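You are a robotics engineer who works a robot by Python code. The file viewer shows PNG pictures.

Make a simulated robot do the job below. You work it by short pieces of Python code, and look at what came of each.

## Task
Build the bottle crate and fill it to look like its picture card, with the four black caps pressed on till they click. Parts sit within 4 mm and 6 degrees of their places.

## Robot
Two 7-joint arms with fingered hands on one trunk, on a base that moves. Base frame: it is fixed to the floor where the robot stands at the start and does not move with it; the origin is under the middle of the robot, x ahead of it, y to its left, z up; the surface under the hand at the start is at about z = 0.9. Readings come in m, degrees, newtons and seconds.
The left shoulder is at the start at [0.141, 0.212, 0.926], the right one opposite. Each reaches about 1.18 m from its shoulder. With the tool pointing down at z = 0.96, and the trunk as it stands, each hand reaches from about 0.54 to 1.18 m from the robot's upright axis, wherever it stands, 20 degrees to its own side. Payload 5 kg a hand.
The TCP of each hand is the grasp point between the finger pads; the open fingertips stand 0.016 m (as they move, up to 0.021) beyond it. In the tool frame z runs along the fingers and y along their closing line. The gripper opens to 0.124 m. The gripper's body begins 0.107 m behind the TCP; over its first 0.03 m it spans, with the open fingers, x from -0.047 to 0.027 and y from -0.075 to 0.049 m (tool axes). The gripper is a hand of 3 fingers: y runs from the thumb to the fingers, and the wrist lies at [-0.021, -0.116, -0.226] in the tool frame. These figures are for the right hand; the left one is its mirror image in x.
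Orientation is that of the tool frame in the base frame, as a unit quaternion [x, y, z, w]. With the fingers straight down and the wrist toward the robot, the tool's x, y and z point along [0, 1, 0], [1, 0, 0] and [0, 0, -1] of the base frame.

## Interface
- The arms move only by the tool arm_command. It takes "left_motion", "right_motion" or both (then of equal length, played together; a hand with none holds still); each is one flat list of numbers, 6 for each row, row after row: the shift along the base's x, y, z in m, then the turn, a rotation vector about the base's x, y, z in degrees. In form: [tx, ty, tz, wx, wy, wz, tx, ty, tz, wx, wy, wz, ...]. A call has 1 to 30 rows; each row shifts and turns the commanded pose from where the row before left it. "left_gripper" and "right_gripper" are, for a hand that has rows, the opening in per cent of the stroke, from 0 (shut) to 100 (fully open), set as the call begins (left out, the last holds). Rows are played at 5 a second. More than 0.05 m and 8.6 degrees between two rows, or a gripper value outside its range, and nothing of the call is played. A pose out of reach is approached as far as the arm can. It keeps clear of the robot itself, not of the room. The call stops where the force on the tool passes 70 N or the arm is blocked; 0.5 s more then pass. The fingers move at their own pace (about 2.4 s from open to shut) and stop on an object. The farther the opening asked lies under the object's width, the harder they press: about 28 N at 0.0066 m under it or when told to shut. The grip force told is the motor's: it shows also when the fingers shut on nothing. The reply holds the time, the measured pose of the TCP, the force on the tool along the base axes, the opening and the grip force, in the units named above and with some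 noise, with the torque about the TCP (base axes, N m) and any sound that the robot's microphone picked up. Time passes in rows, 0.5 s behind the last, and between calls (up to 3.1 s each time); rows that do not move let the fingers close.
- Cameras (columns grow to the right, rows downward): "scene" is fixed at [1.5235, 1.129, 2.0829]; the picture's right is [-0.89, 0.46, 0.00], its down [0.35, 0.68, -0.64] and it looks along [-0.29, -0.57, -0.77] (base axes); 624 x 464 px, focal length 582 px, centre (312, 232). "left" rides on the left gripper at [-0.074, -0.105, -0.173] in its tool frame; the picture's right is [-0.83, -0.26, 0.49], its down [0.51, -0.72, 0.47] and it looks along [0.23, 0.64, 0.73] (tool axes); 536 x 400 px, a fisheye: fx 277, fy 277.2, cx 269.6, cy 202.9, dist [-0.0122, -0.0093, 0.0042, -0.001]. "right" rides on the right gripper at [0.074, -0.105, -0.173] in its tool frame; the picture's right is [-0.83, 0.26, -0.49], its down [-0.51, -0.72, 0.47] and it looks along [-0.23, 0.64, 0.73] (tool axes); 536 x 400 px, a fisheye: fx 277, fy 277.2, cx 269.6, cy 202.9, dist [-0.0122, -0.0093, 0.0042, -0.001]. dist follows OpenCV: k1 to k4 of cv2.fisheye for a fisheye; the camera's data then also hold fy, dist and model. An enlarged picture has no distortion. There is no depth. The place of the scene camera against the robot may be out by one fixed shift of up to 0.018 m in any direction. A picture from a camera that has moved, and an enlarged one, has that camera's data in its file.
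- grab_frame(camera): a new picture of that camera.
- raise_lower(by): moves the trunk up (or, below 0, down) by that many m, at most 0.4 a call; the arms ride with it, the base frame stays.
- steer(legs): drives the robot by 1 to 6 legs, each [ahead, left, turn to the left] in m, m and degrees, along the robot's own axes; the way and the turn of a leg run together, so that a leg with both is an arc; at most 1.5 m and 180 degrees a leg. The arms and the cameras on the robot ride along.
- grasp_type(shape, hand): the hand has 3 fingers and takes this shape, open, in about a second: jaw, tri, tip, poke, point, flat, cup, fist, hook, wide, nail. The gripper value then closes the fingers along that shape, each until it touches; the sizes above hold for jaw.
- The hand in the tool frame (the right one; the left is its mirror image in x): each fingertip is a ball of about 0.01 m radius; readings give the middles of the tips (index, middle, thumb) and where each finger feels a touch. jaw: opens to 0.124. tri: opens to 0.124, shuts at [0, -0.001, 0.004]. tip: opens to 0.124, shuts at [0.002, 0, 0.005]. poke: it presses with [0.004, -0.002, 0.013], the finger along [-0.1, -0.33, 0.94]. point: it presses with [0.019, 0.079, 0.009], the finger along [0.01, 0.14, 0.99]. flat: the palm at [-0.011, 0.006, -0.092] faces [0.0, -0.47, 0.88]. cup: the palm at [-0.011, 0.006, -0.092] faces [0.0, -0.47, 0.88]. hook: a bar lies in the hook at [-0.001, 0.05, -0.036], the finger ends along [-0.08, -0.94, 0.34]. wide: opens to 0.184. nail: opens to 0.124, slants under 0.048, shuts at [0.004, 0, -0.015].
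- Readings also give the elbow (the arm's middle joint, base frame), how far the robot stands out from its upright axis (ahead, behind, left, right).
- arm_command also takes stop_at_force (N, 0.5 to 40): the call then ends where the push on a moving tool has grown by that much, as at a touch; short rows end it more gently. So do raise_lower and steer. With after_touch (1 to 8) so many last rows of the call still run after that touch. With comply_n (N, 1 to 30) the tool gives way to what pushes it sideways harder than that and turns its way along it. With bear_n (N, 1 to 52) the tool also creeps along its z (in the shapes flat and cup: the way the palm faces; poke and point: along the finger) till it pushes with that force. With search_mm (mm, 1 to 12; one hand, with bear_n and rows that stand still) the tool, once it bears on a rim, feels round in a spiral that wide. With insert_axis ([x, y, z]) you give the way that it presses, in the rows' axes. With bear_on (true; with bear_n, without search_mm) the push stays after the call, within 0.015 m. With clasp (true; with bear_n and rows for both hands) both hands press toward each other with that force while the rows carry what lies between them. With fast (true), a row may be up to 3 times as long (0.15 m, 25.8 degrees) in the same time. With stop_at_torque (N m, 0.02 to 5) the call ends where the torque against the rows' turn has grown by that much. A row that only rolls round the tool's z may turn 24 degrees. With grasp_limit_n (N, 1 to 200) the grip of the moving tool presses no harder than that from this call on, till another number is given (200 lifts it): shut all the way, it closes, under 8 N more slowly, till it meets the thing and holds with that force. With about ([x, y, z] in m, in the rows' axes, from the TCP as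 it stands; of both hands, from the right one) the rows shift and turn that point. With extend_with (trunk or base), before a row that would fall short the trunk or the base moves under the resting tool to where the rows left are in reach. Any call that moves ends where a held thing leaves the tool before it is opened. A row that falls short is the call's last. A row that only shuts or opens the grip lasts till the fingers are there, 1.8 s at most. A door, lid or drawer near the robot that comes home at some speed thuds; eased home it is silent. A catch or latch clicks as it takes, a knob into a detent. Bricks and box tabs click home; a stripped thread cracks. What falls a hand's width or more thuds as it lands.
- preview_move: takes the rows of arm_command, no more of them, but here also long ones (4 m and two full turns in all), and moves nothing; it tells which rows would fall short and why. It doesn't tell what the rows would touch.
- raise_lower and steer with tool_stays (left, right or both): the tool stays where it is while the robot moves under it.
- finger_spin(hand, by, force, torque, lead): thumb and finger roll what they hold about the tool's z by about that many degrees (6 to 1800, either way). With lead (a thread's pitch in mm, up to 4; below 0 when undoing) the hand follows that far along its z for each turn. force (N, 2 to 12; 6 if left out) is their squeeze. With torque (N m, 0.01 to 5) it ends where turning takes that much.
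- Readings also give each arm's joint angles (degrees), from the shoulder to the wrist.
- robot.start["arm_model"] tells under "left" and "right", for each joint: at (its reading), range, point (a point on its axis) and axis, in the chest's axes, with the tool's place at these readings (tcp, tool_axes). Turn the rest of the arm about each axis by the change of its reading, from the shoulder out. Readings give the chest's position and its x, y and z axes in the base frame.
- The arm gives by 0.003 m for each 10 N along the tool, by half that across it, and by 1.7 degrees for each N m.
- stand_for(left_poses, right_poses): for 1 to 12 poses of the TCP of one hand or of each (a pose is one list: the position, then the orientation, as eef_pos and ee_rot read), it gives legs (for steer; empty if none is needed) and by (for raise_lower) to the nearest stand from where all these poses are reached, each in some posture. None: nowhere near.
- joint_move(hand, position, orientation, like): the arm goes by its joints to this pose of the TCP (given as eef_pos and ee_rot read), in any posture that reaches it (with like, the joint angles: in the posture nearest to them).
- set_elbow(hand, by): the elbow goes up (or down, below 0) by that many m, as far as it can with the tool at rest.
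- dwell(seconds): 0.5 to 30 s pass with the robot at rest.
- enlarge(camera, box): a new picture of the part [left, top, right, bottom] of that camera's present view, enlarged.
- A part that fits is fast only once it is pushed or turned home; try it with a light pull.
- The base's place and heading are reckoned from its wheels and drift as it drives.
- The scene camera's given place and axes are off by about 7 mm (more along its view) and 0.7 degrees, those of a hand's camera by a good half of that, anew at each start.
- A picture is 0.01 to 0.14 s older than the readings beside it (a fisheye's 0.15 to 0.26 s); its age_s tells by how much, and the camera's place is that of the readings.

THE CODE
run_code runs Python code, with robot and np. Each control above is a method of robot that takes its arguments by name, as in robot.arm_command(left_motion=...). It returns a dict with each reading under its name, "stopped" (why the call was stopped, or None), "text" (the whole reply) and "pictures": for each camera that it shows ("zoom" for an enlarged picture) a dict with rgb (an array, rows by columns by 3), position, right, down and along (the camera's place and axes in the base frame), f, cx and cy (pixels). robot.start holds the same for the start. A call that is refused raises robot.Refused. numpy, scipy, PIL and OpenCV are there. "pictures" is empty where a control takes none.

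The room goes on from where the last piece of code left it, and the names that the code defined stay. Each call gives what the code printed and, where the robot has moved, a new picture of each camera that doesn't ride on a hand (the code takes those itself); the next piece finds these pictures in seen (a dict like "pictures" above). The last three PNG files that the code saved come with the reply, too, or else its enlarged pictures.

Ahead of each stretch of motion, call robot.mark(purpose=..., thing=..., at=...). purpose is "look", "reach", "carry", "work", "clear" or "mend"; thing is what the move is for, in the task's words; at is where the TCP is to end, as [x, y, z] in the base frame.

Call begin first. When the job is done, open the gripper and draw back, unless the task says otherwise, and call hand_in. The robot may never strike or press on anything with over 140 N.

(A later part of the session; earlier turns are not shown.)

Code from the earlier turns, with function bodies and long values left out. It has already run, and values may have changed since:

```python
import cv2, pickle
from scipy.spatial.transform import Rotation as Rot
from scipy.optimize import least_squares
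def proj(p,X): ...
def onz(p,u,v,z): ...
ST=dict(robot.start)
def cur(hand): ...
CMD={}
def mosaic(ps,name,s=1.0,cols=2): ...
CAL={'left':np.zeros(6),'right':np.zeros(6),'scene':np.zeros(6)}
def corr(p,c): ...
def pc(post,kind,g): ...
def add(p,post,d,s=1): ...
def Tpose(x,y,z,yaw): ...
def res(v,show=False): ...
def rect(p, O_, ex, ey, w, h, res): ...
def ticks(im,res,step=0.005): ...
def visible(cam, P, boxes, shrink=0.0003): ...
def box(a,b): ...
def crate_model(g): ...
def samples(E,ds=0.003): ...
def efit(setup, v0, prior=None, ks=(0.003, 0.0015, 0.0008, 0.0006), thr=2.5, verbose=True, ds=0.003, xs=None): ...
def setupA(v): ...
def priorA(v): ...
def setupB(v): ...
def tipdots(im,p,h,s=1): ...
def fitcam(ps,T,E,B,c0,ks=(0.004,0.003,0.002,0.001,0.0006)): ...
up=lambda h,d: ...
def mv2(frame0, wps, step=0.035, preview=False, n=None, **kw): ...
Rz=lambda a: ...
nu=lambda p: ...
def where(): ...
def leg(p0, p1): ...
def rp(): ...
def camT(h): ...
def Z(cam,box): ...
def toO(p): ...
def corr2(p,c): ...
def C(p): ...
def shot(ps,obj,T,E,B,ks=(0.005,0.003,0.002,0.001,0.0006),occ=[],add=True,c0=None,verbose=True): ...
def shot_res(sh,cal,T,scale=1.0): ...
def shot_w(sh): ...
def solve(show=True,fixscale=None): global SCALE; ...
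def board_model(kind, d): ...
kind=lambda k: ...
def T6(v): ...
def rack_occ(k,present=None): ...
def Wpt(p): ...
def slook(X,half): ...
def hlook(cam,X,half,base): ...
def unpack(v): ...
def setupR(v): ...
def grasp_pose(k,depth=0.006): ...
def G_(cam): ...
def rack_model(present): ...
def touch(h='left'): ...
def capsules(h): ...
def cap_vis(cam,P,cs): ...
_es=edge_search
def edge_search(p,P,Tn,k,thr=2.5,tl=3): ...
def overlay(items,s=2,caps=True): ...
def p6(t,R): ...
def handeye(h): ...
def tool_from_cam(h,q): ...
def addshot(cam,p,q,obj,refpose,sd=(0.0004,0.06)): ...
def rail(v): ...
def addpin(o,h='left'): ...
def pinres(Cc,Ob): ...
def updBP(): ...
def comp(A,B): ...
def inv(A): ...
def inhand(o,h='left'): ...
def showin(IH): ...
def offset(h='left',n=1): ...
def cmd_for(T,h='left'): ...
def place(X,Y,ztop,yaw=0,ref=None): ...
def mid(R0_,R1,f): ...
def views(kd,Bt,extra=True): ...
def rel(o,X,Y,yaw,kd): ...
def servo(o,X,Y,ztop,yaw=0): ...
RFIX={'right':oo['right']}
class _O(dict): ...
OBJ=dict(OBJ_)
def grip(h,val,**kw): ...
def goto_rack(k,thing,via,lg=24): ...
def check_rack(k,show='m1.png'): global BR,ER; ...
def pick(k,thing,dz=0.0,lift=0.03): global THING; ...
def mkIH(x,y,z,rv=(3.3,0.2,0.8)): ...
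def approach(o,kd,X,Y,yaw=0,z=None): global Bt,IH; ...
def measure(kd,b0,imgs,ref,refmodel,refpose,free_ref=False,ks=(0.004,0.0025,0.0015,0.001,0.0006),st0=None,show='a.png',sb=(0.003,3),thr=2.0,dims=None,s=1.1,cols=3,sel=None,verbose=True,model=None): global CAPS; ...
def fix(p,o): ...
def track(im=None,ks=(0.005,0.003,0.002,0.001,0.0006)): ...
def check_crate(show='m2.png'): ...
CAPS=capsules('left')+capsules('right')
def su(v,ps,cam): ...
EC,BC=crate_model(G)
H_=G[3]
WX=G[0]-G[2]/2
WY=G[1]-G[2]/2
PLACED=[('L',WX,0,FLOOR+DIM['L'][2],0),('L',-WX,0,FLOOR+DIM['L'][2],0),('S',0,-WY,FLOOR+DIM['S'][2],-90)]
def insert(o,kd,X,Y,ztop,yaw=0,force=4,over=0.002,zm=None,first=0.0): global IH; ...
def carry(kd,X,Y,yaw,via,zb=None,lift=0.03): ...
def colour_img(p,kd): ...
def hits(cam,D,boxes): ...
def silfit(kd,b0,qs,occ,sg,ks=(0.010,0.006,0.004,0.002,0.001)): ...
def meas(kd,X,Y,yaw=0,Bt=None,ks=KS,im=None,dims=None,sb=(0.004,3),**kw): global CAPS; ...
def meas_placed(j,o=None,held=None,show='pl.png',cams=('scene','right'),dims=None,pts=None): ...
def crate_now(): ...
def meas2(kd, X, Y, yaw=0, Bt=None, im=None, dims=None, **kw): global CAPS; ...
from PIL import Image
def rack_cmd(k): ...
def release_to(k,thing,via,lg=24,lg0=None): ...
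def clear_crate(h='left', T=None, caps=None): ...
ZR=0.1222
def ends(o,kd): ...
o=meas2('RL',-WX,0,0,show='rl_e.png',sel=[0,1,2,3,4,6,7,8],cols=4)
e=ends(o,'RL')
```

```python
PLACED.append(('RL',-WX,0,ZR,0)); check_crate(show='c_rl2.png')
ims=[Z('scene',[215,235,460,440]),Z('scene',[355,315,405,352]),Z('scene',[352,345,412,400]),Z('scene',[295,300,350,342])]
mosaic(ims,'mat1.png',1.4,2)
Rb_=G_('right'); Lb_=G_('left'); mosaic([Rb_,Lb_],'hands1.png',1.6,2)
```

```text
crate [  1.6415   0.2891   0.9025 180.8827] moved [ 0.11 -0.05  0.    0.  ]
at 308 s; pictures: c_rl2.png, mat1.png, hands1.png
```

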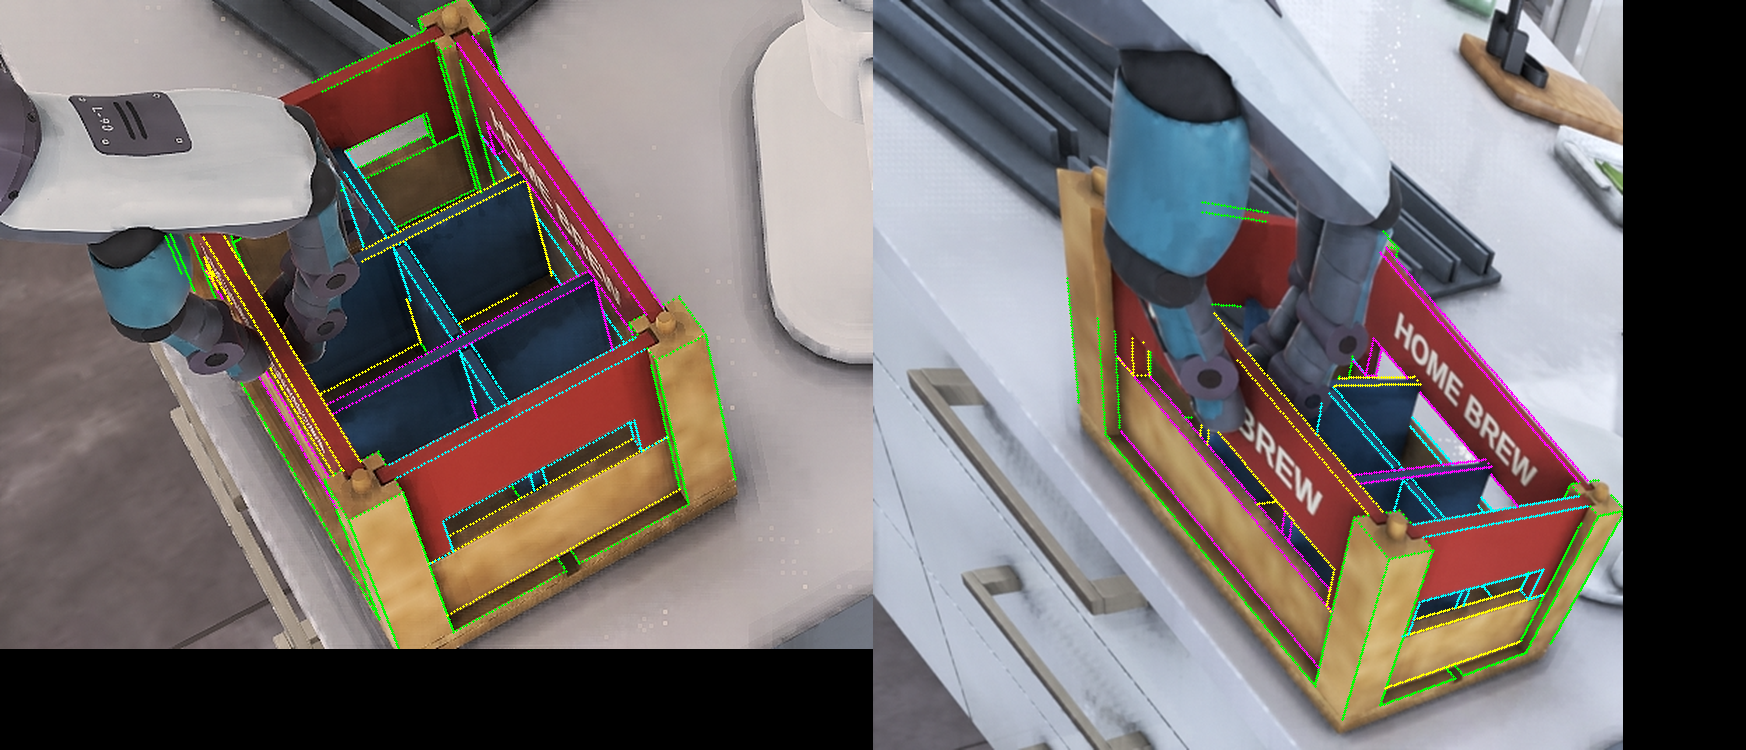

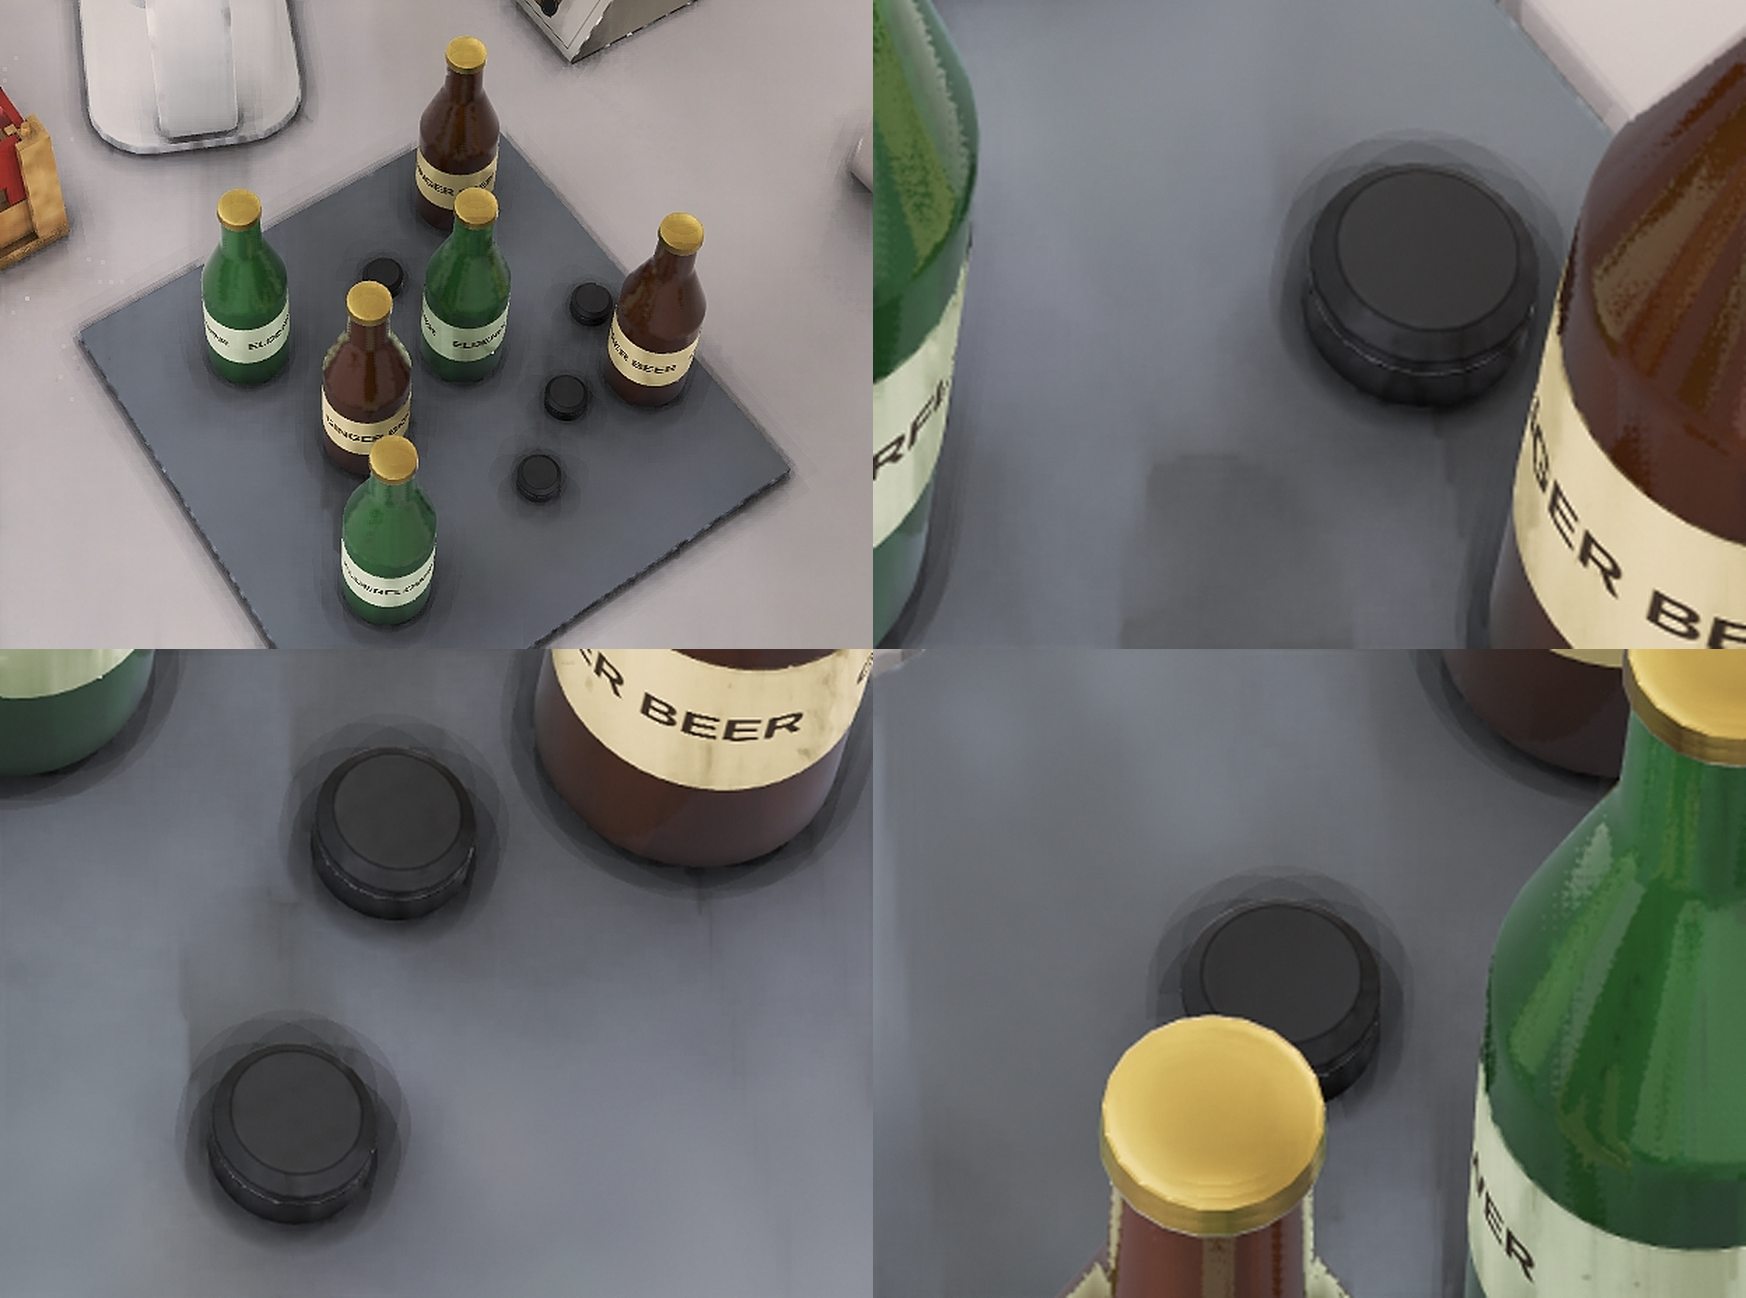

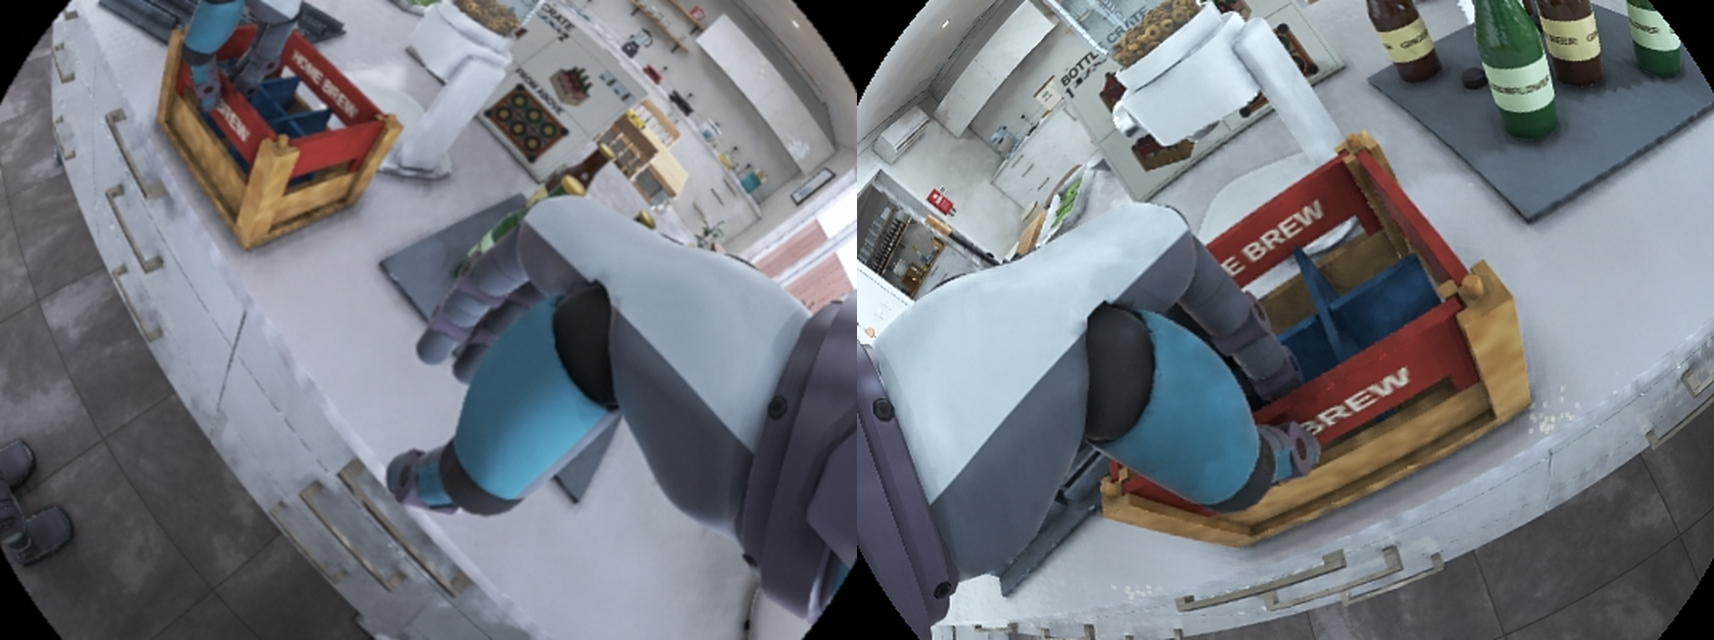

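View /workdir/runs/start0/mat1.png

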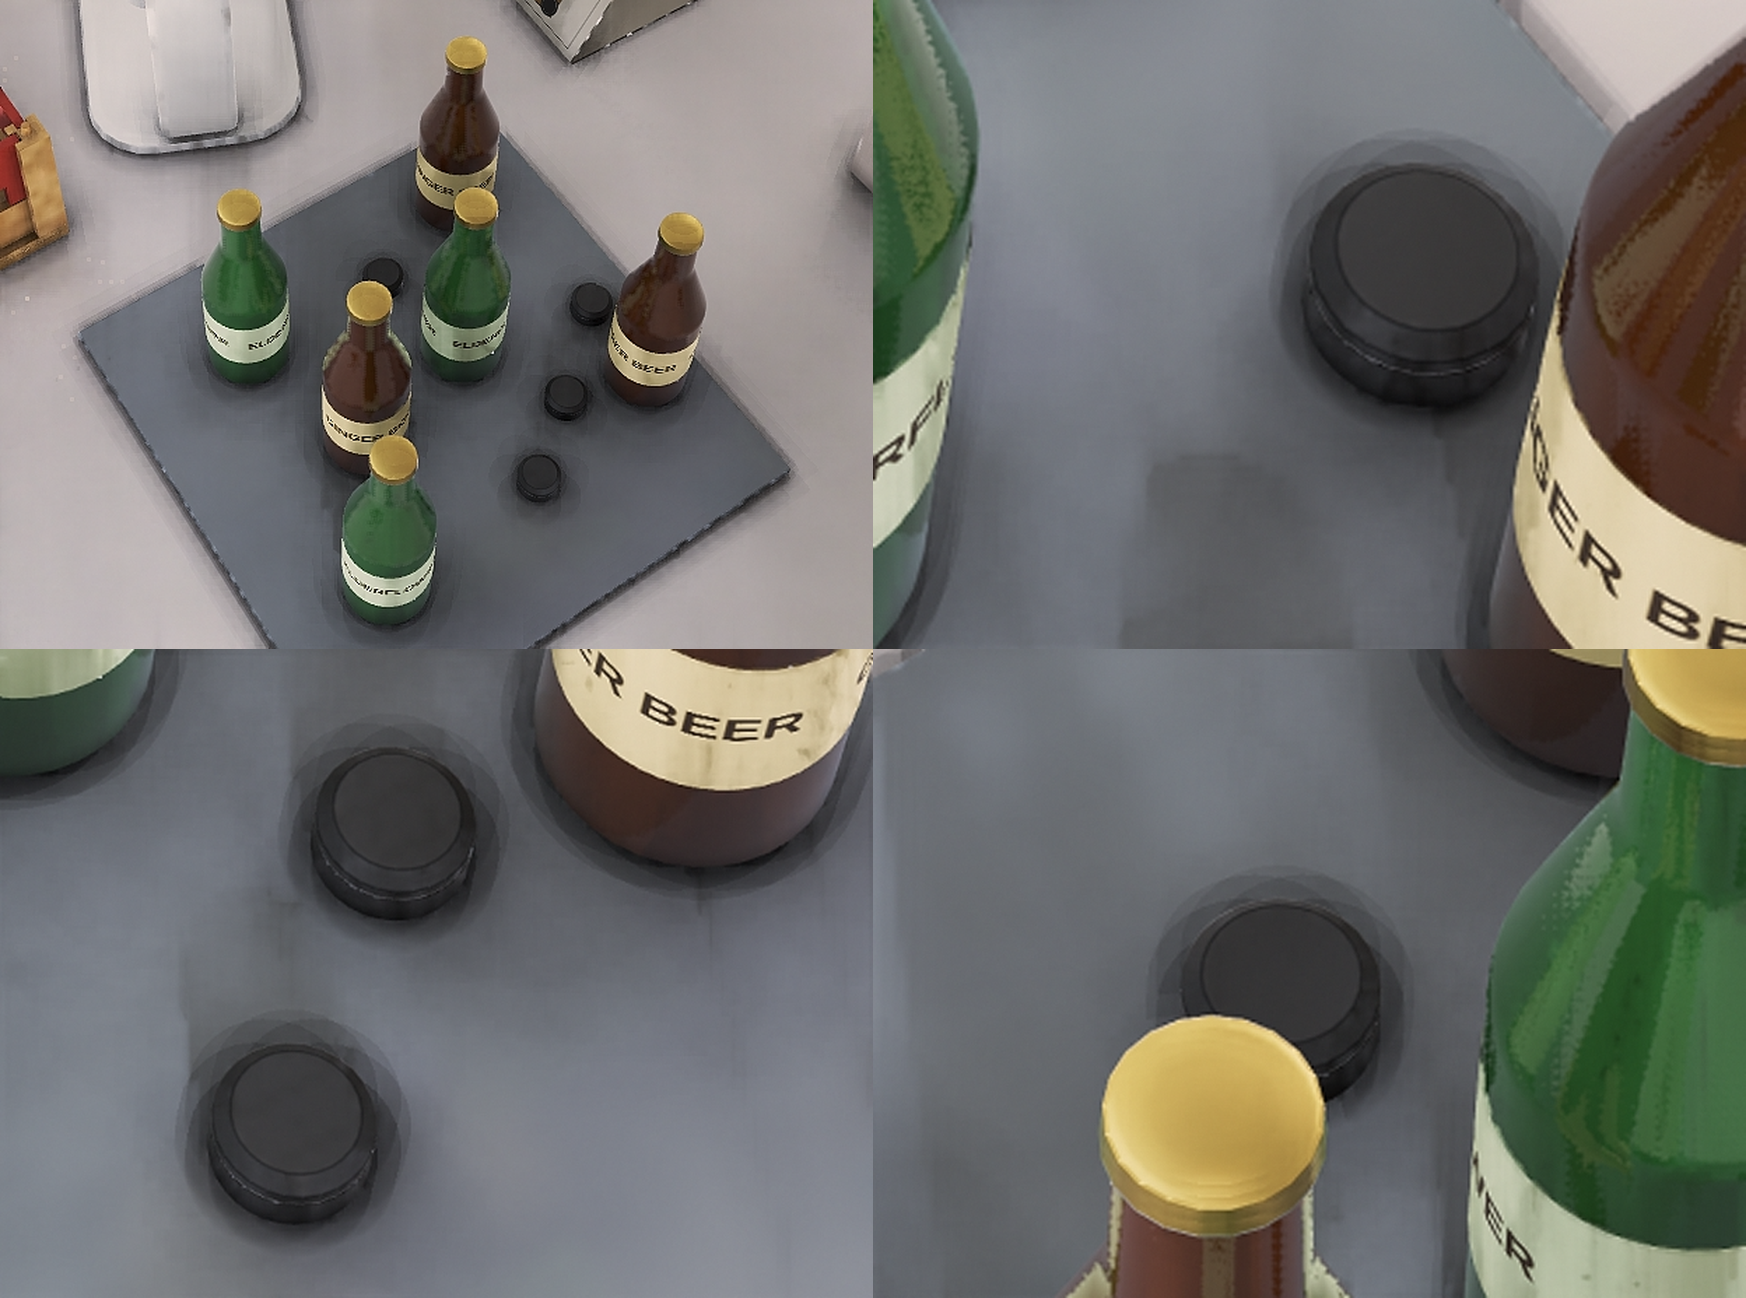

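View /workdir/runs/start0/hands1.png

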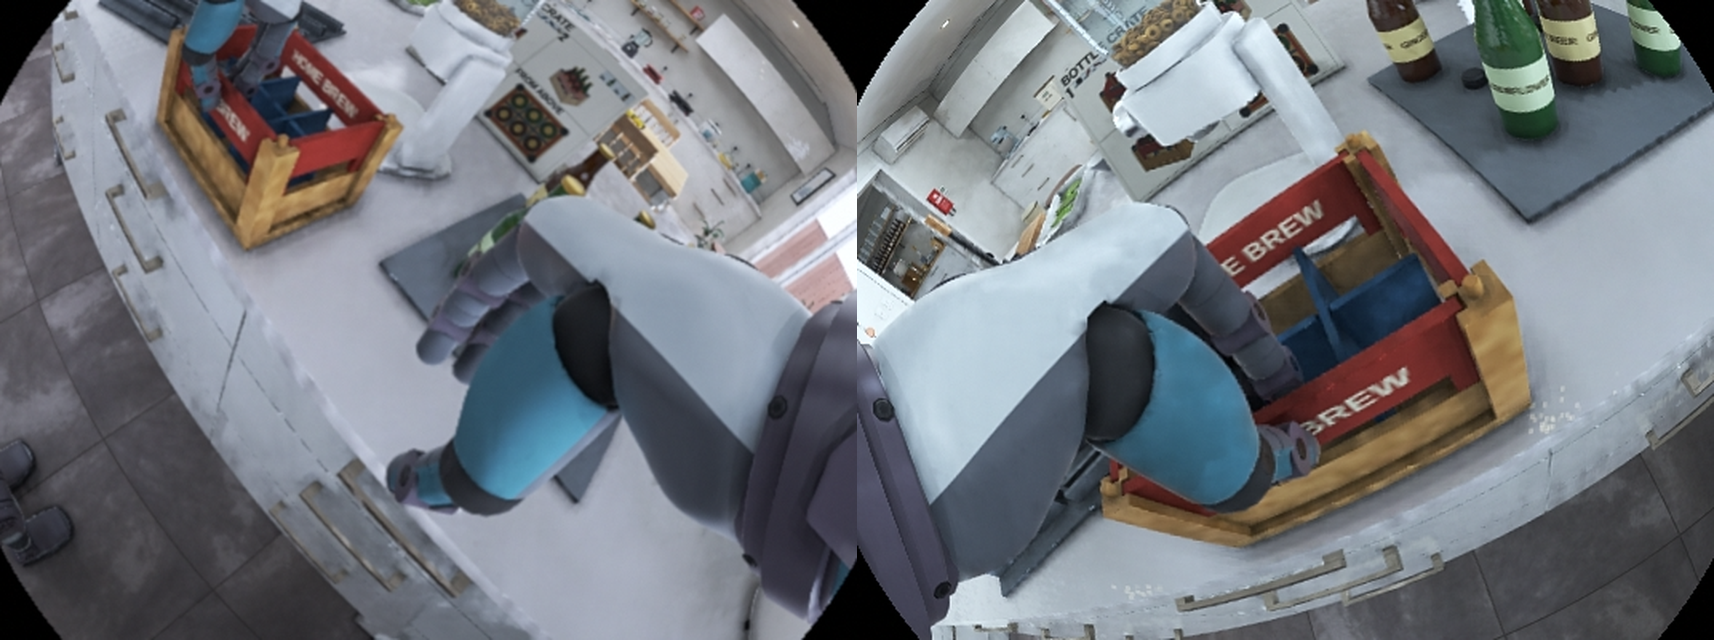

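```python
print(CAL, RFIX, CMD['right'], cur('right')[0]); print(BC[-6:])
print({k:ST[k] for k in ST if 'chest' in k or 'trunk' in k or 'robot' in k or 'stands' in k})
```

```text
{'left': array([ 0.0012, -0.0033,  0.0063, -0.0024, -0.01  ,  0.0014]), 'right': array([ 0.0002,  0.0016, -0.0051, -0.0047,  0.0056, -0.0061]), 'scene': array([-0.0134, -0.0014, -0.0002, -0.0051,  0.0149,  0.0033])} {'right': {'position': array([1.9229, 0.5989, 1.256 ]), 'right': array([-0.585 ,  0.6382,  0.5005]), 'down': array([ 0.4424,  0.7683, -0.4626]), 'along': array([-0.6798, -0.0492, -0.7317])}} (array([1.79, 0.62, 1.08]), Rotation.from_matrix(array([[ 0.4226, -0.9063,  0.    ],
                            [-0.9063, -0.4226,  0.    ],
                            [-0.    ,  0.    , -1.    ]]))) [1.7926 0.6196 1.081 ]
[(array([ 0.0655, -0.1076,  0.1228]), array([ 0.0735, -0.0996,  0.1308])), (array([-0.0814,  0.0917,  0.    ]), array([-0.0576,  0.1155,  0.1228])), (array([-0.0735,  0.0996,  0.1228]), array([-0.0655,  0.1076,  0.1308])), (array([-0.0814, -0.1155,  0.    ]), array([-0.0576, -0.0917,  0.1228])), (array([-0.0735, -0.1076,  0.1228]), array([-0.0655, -0.0996,  0.1308])), (array([-0.0814, -0.1155,  0.    ]), array([0.0814, 0.1155, 0.01  ]))]
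{'trunk travel left (down, up)': [-0.475, 0.088], 'robot x, y, heading': [2.2812, 0.2431, -179.7], 'stands out': [0.629, 0.26, 0.48, 0.772], 'chest position': [2.2369, 0.2423, 1.2931], 'chest axes': [[-0.9213, -0.0058, -0.3889], [0.0063, -1.0, 0.0], [-0.3889, -0.0024, 0.9213]]}
at 308 s; pictures: none, as the robot has not moved
```

```python
def rev_pts(prof,circ,cl,cnt,nc=40):
    prof=np.asarray(prof,float); d=np.hypot(cl[0],cl[1]); ph=np.arctan2(cl[1],cl[0]); P=[];T=[];K=[];V=[]
    for i in range(len(prof)-1):
        if cnt[i]==0: continue
        (r0,z0),(r1,z1)=prof[i],prof[i+1]; nr,nz=z1-z0,-(r1-r0); c=(r0-nz*(cl[2]-z0)/nr)/d; ok=abs(c)<1; a=np.arccos(np.clip(c,-1,1))
        s=(np.arange(cnt[i])+0.5)/cnt[i]; r=r0+(r1-r0)*s; z=z0+(z1-z0)*s
        for sg in(1,-1):
            cs,sn=np.cos(ph+sg*a),np.sin(ph+sg*a); P.append(np.c_[r*cs,r*sn,z]); t=np.array([(r1-r0)*cs,(r1-r0)*sn,z1-z0]); T.append(np.tile(t/np.linalg.norm(t),(cnt[i],1))); K+=[0]*cnt[i]; V+=[ok]*cnt[i]
    th=ph+(np.arange(nc)+0.5)*2*np.pi/nc
    for r,z in circ:
        P.append(np.c_[r*np.cos(th),r*np.sin(th),np.full(nc,z)]); T.append(np.c_[-np.sin(th),np.cos(th),np.zeros(nc)]); K+=[1]*nc; V+=[True]*nc
    return np.concatenate(P),np.concatenate(T),np.array(V)
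def rev_hidden(cam,P,objs,own=None):
    hid=np.zeros(len(P),bool); U=cam-P; U/=np.linalg.norm(U,axis=1,keepdims=True)
    s=np.r_[np.arange(0.001,0.03,0.0007),np.arange(0.03,0.45,0.003)]
    for k,((t,R),prof) in enumerate(objs):
        prof=np.asarray(prof,float); Pl=R.inv().apply(P-t); Ul=R.inv().apply(U); Q=Pl[:,None]+Ul[:,None]*s[None,:,None]
        m=-0.0003 if k==own else 0.0015; zz=prof[:,1]+np.arange(len(prof))*1e-7
        hid|=((np.hypot(Q[...,0],Q[...,1])<np.interp(Q[...,2],zz,prof[:,0])+m)&(Q[...,2]>zz[0]-m)&(Q[...,2]<zz[-1]+m)).any(1)
    return hid
def rfit(setup,v0,sg,ks=(0.003,0.002,0.001,0.0006),thr=2.0,others=(),boxes=(),show=None,s=1.0,cols=3,ds=0.002,verbose=True,sel=None):
    # setup(v) -> (list of camera dicts, list of ((t,R),profile,circles))
    v0=np.array(v0,float); sg=np.array(sg,float); u=np.zeros(len(v0)); _,ob0=setup(v0)
    cnts=[[0 if abs(b[1]-a[1])<1e-4 else max(1,int(np.hypot(b[0]-a[0],b[1]-a[1])/ds)) for a,b in zip(o_[1][:-1],o_[1][1:])] for o_ in ob0]
    def pts(p,ob,k):
        (t,R),prof,circ=ob; Pl,Tl,V=rev_pts(prof,circ,R.inv().apply(p['position']-t),cnts[k]); return t+R.apply(Pl),R.apply(Tl),V
    def vis_of(p,obs,k,P,V):
        uv=proj(p,P); H,W=p['rgb'].shape[:2]; vis=V&(uv[:,0]>3)&(uv[:,0]<W-3)&(uv[:,1]>3)&(uv[:,1]<H-3)&(((P-p['position'])@p['along'])>0.02)
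        if vis.any():
            i=np.where(vis)[0]; vis[i]&=~rev_hidden(p['position'],P[i],[(o_[0],o_[1]) for o_ in obs]+list(others),k)
            for t2,R2,B2 in boxes: vis&=visible(R2.inv().apply(p['position']-t2),R2.inv().apply(P-t2),B2,shrink=-0.0003)
            if CAPS: vis&=cap_vis(p['position'],P,CAPS)
        return vis
    for km in ks:
        cams,obs=setup(v0+u*sg); M=[]
        for j,p in enumerate(cams):
            for k,ob in enumerate(obs):
                P,T,V=pts(p,ob,k); vis=vis_of(p,obs,k,P,V)
                if vis.sum()<3: continue
                i=np.where(vis)[0]; Pc=P[i].mean(0); e1=np.cross(Pc-p['position'],p['down']); e1/=np.linalg.norm(e1); ppm=np.linalg.norm(proj(p,Pc+e1*1e-3)-proj(p,Pc))*1e3
                ok,found,n,st=_es(p,P[i],T[i],max(2.0,km*ppm),thr,3)
                if ok.any(): M.append((j,k,i[ok],found[ok],n[ok],np.minimum(1,np.sqrt(st[ok]/10))/np.hypot(0.35,0.0001*ppm),ppm))
        def f(u,split=False):
            cams,obs=setup(v0+u*sg); out=[]
            for j,k,i,found,n,w,ppm in M:
                e=((proj(cams[j],pts(cams[j],obs[k],k)[0][i])-found)*n).sum(1); out.append(e/ppm*1e3 if split else e*w)
            if split: return out
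            e=np.concatenate(out); c=1.5*km/0.0006
            return np.r_[np.sign(e)*c*np.sqrt(np.log1p((e/c)**2)),u]
        so=least_squares(f,u,max_nfev=20); u=so.x
    v=v0+u*sg; rfit.sd=np.sqrt(np.diag(np.linalg.inv(so.jac.T@so.jac)))*sg
    if verbose: print('  fit',[(m[0],m[1],len(e),round(float(np.median(np.abs(e))),2)) for m,e in zip(M,f(u,True))])
    if show:
        cams,obs=setup(v); outs=[]
        for j,p in enumerate(cams):
            if sel is not None and j not in sel: continue
            im=np.array(Image.fromarray(p['rgb']).resize((int(p['rgb'].shape[1]*s),int(p['rgb'].shape[0]*s)),Image.LANCZOS))
            for k,ob in enumerate(obs):
                P,T,V=pts(p,ob,k)
                for a,b in proj(p,P[vis_of(p,obs,k,P,V)])*s-0.5 if vis_of(p,obs,k,P,V).any() else []: cv2.circle(im,(int(round(a)),int(round(b))),1,(0,255,255) if k%2 else (255,0,255),-1)
            outs.append(im)
        mosaic(outs,show,1,cols)
    return v
def bprof(d):
    rb,z1,rn,z2,z3,rc,H=d
    return [(rb-0.002,0),(rb,0.003),(rb,z1),(rn+0.0005,z2),(rn,z3),(rc,z3+1e-5),(rc,H-0.001),(rc-0.0015,H)],[(rc,z3),(rc-0.0003,H-0.0007)]
Sm=Z('scene',[215,235,460,440]); q=C(Sm); sc=1.4
crowns={'B1':(465,53),'G1':(240,208),'G2':(476,207),'B2':(681,231),'B3':(370,301),'G3':(394,457)}
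for k,(a,b) in crowns.items(): print(k,onz(q,a/sc,b/sc,1.097))
capuv={'K1':(383,273),'K2':(592,299),'K3':(566,393),'K4':(540,473)}
for k,(a,b) in capuv.items(): print(k,onz(q,a/sc,b/sc,0.922))
BOT={k:onz(q,a/sc,b/sc,1.097)[:2] for k,(a,b) in crowns.items()}; CAP={k:onz(q,a/sc,b/sc,0.922)[:2] for k,(a,b) in capuv.items()}
ol=measure(None,np.zeros(6),[hlook('left',OBJ['crate1'][:3]+[0,0,0.06],110,Lb_),hlook('left',place(0,-WY,0.08)[0],70,Lb_),hlook('right',OBJ['crate1'][:3]+[0,0,0.06],85,Rb_)],'crate1',crate_now(),OBJ['crate1'],show=None)
bims=[slook(np.r_[BOT[k],1.0],42) for k in BOT]+[Z('left',[300,0,536,160]),hlook('right',np.r_[BOT['B1'],1.07],50,Rb_)]
names=list(BOT)
def su(v):
    prof,circ=bprof(v[13:20]); return [fix(p,ol) for p in bims],[((np.r_[v[2*i:2*i+2],v[12]],Rot.identity()),prof,circ) for i in range(6)]
CAPS=capsules('left')+capsules('right')
v=rfit(su,np.r_[np.concatenate([BOT[k] for k in names]),0.906,0.027,0.118,0.012,0.155,0.184,0.0135,0.191],[0.005]*12+[0.001]+[0.002,0.006,0.002,0.006,0.003,0.002,0.004],ks=(0.004,0.003,0.002,0.001,0.001),show='bot1.png',cols=4,s=0.95)
print(v[:12].reshape(6,2),v[12:],rfit.sd*1e3)
```

```text
B1 [1.3084 0.5465 1.097 ]
G1 [1.5005 0.5689 1.097 ]
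G2 [1.3751 0.6506 1.097 ]
B2 [1.2779 0.7361 1.097 ]
B3 [1.4693 0.6699 1.097 ]
G3 [1.515  0.7624 1.097 ]
K1 [1.3893 0.573  0.922 ]
K2 [1.2758 0.6738 0.922 ]
K3 [1.3373 0.7224 0.922 ]
K4 [1.3885 0.7597 0.922 ]
  left [ 0.2 -0.2  0.3] [-0.09 -0.19 -0.08];  right [0.5 0.3 0.5] [0.05 0.04 0.05];
  fit [(0, 0, 225, 0.14), (0, 2, 121, 0.12), (1, 0, 29, 0.14), (1, 1, 235, 0.16), (1, 4, 192, 0.16), (2, 0, 60, 0.15), (2, 2, 233, 0.18), (2, 3, 64, 0.2), (2, 4, 187, 0.14), (3, 0, 8, 0.14), (3, 2, 109, 0.21), (3, 3, 235, 0.17), (4, 1, 125, 0.22), (4, 2, 129, 0.23), (4, 4, 228, 0.15), (4, 5, 110, 0.13), (5, 4, 69, 0.18), (5, 5, 221, 0.19), (6, 0, 236, 0.7), (6, 1, 231, 0.38), (6, 2, 122, 0.66), (6, 3, 149, 0.51), (6, 4, 234, 0.3), (6, 5, 165, 0.31), (7, 0, 87, 0.33)]
[[1.3051 0.5446]
 [1.4995 0.5663]
 [1.3729 0.6483]
 [1.2755 0.7353]
 [1.4683 0.6682]
 [1.5145 0.7615]] [0.906  0.0291 0.0993 0.0126 0.1469 0.1809 0.0141 0.1882] [0.0206 0.0207 0.0144 0.0193 0.0159 0.0177 0.0243 0.0199 0.0115 0.0143 0.0142 0.0163 0.3908 0.0057 0.3967 0.0124 0.4006 0.3916 0.0077 0.3915]
at 308 s; pictures: none, as the robot has not moved
```

View /workdir/runs/start0/bot1.png

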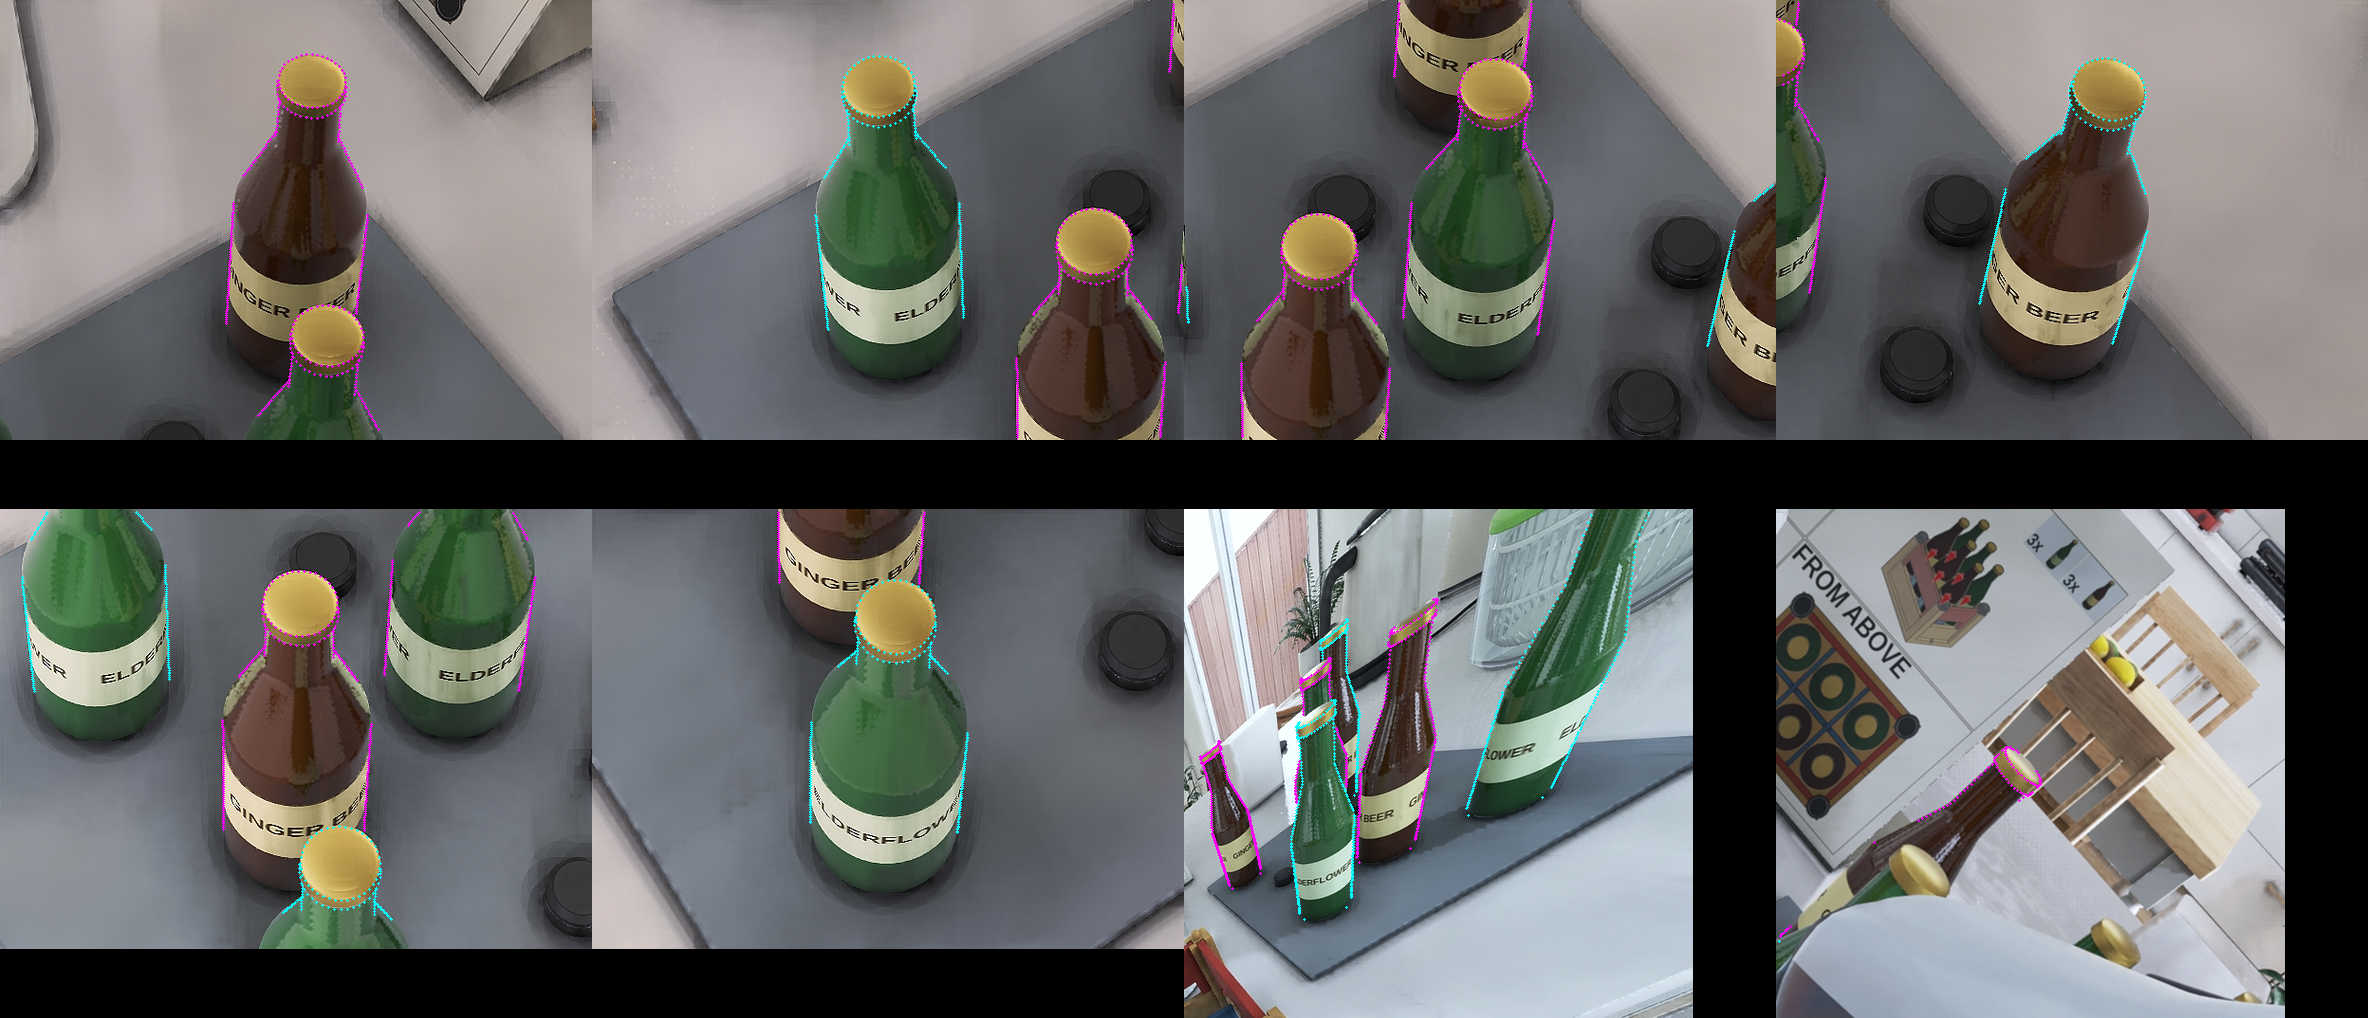

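```python
BOT={k:v[2*i:2*i+2].copy() for i,k in enumerate(names)}; ZM=v[12]; BD=v[13:20].copy(); BPROF,BCIRC=bprof(BD)
def bots(skip=()): return [((np.r_[p,ZM],Rot.identity()),BPROF) for k,p in BOT.items() if k not in skip]
def kprof(d):
    r0,r1,rt,z1,H,zg=d
    return [(r0,0),(r0,zg),(r1,zg+1e-5),(r1,z1),(rt,H)],[(r0,0),(r1,z1),(rt,H)]
kn=list(CAP); kims=[slook(np.r_[CAP[k],0.915],13) for k in kn]+[hlook('left',np.r_[CAP['K1'],0.915],14,Lb_)]
def su(v):
    prof,circ=kprof(v[8:14]); return [fix(p,ol) for p in kims],[((np.r_[v[2*i:2*i+2],ZM],Rot.identity()),prof,circ) for i in range(4)]
v=rfit(su,np.r_[np.concatenate([CAP[k] for k in kn]),0.0145,0.0148,0.0115,0.012,0.016,0.008],[0.003]*8+[0.001,0.001,0.001,0.002,0.002,0.0001],ks=(0.002,0.0015,0.001,0.0006),thr=1.0,others=bots(),show='cap1.png',cols=3,s=1.2,ds=0.001)
print(v[:8].reshape(4,2),v[8:],rfit.sd*1e3)
```

```text
fit [(0, 0, 74, 0.26), (1, 1, 110, 0.14), (2, 2, 110, 0.11), (3, 3, 107, 0.09), (4, 0, 89, 0.08)]
[[1.3893 0.5733]
 [1.2749 0.6737]
 [1.336  0.7224]
 [1.3883 0.7597]] [0.0146 0.0153 0.0117 0.0113 0.0158 0.008 ] [0.04   0.0275 0.033  0.0318 0.0291 0.0285 0.0286 0.0285 0.0255 0.0159 0.0143 0.0555 0.0373 0.1   ]
at 308 s; pictures: none, as the robot has not moved
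```

View /workdir/runs/start0/cap1.png

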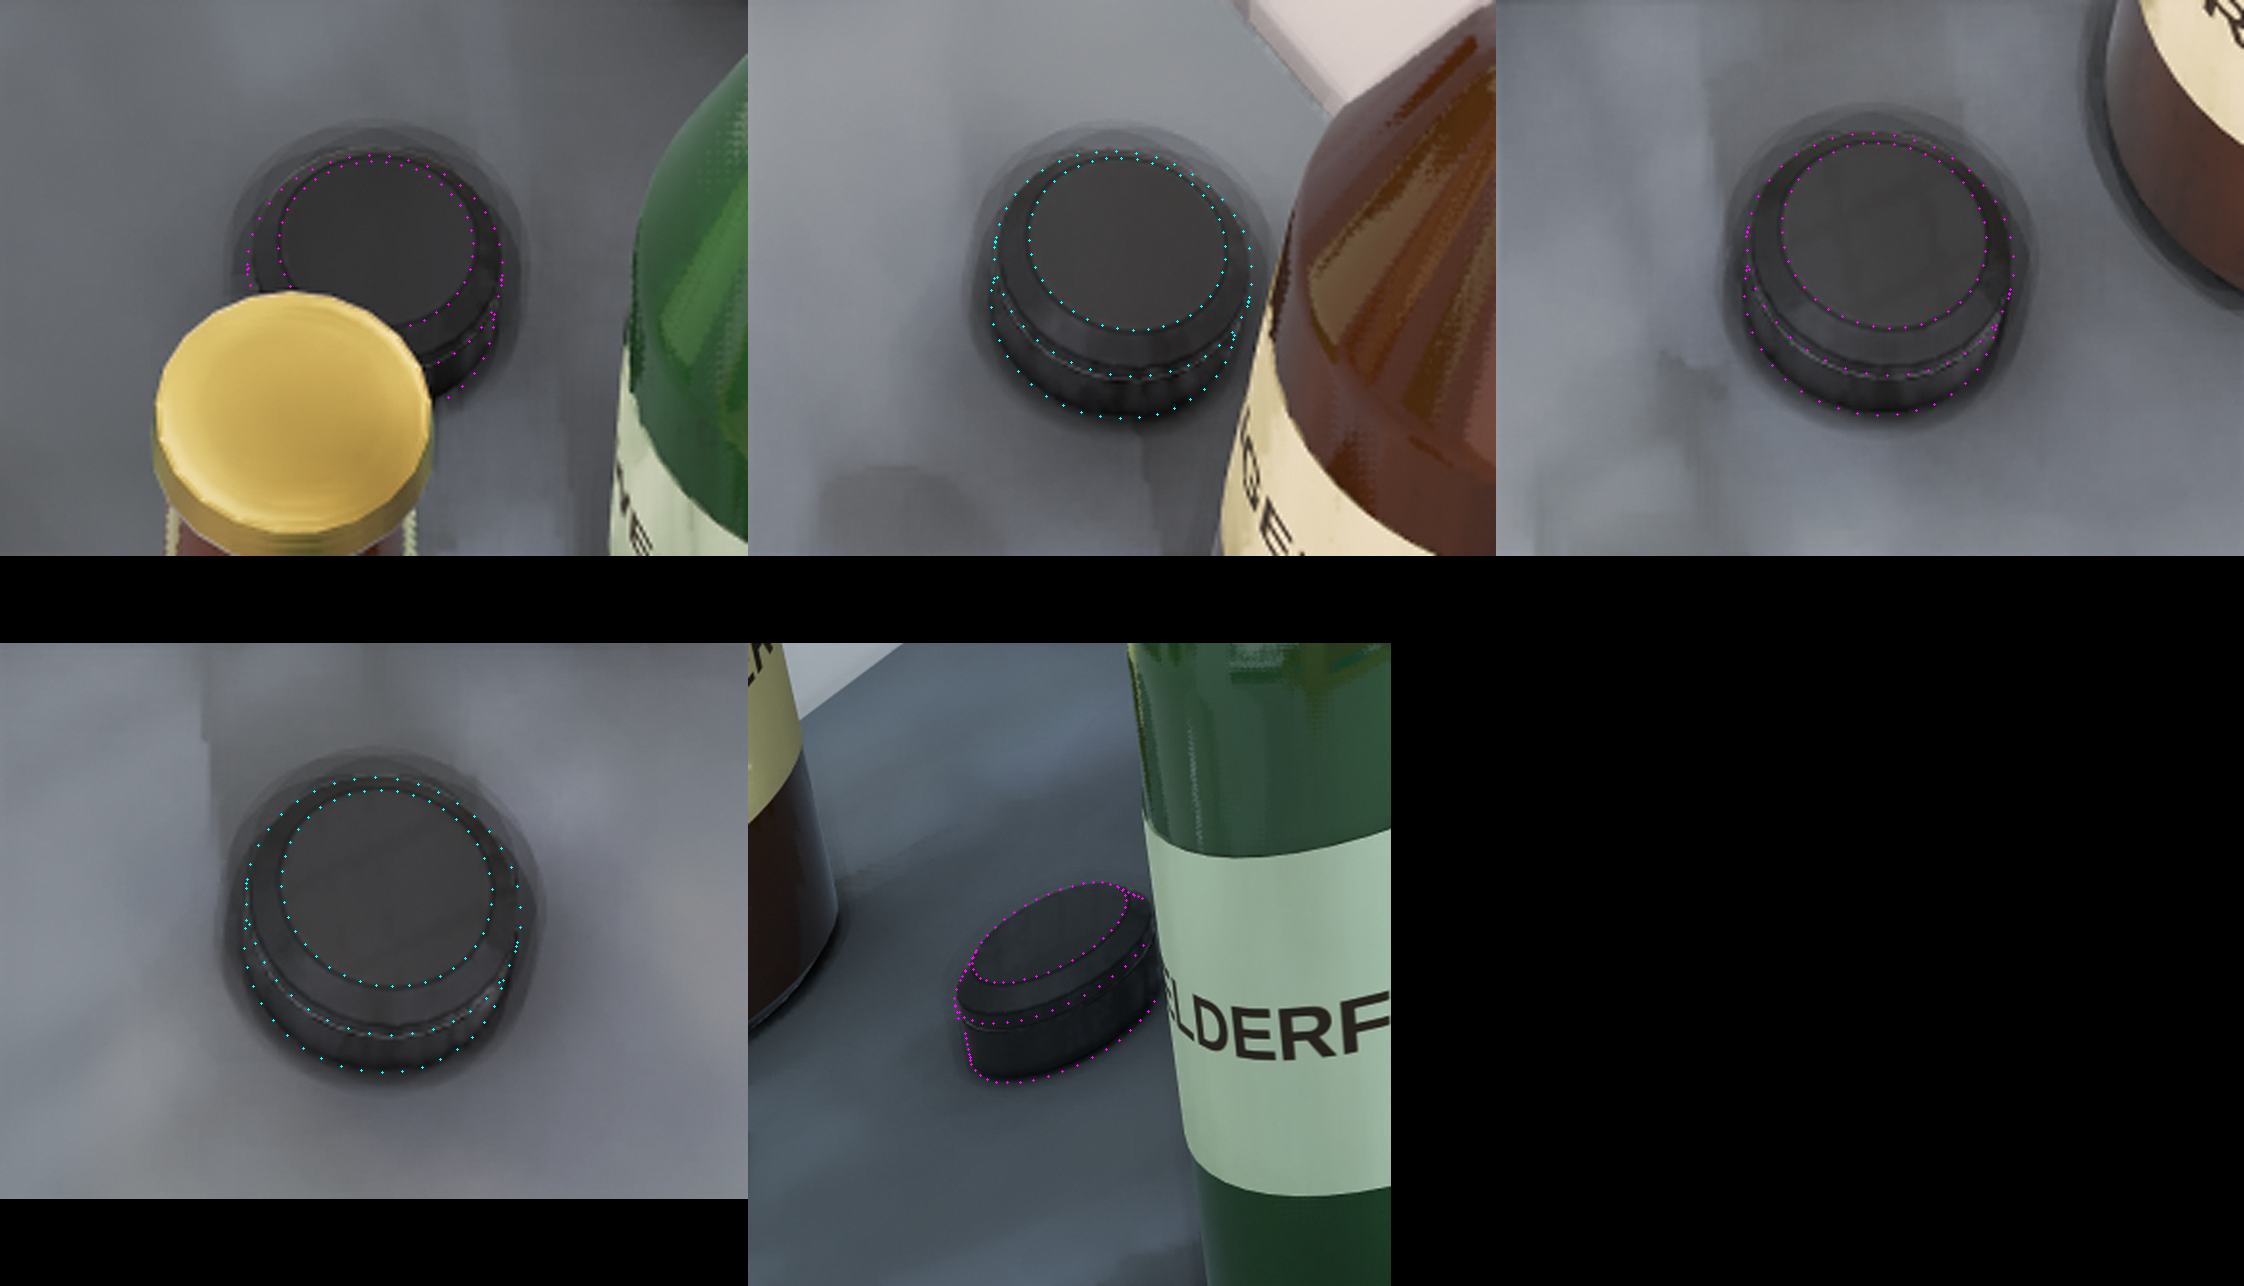

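```python
CAP={k:v[2*i:2*i+2].copy() for i,k in enumerate(kn)}; KD=v[8:14].copy()
am=robot.start['arm_model']; print(am['right'])
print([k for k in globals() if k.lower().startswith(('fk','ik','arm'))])
print(ST['right_fingertips'],ST['left_fingertips'],ST['right_joint angles'],ST['right_elbow'])
```

```text
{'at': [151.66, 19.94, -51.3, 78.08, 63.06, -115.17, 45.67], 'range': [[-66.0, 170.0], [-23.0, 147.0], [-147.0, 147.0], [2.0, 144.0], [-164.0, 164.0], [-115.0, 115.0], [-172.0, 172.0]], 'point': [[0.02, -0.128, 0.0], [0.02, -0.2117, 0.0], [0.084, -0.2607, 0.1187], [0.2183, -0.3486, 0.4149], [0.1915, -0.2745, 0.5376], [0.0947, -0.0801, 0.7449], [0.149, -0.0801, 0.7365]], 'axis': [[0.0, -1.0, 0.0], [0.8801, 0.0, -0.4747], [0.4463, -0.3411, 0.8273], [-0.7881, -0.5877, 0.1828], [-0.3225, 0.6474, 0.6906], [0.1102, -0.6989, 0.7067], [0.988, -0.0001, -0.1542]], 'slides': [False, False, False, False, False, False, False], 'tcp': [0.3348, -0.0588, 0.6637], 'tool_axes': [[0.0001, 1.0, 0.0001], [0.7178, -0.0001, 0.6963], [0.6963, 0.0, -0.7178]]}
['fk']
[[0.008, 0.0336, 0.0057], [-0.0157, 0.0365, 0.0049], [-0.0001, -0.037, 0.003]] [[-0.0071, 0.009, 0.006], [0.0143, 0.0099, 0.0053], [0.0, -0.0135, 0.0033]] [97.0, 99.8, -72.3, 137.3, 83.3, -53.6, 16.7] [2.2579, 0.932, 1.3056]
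at 308 s; pictures: none, as the robot has not moved
```

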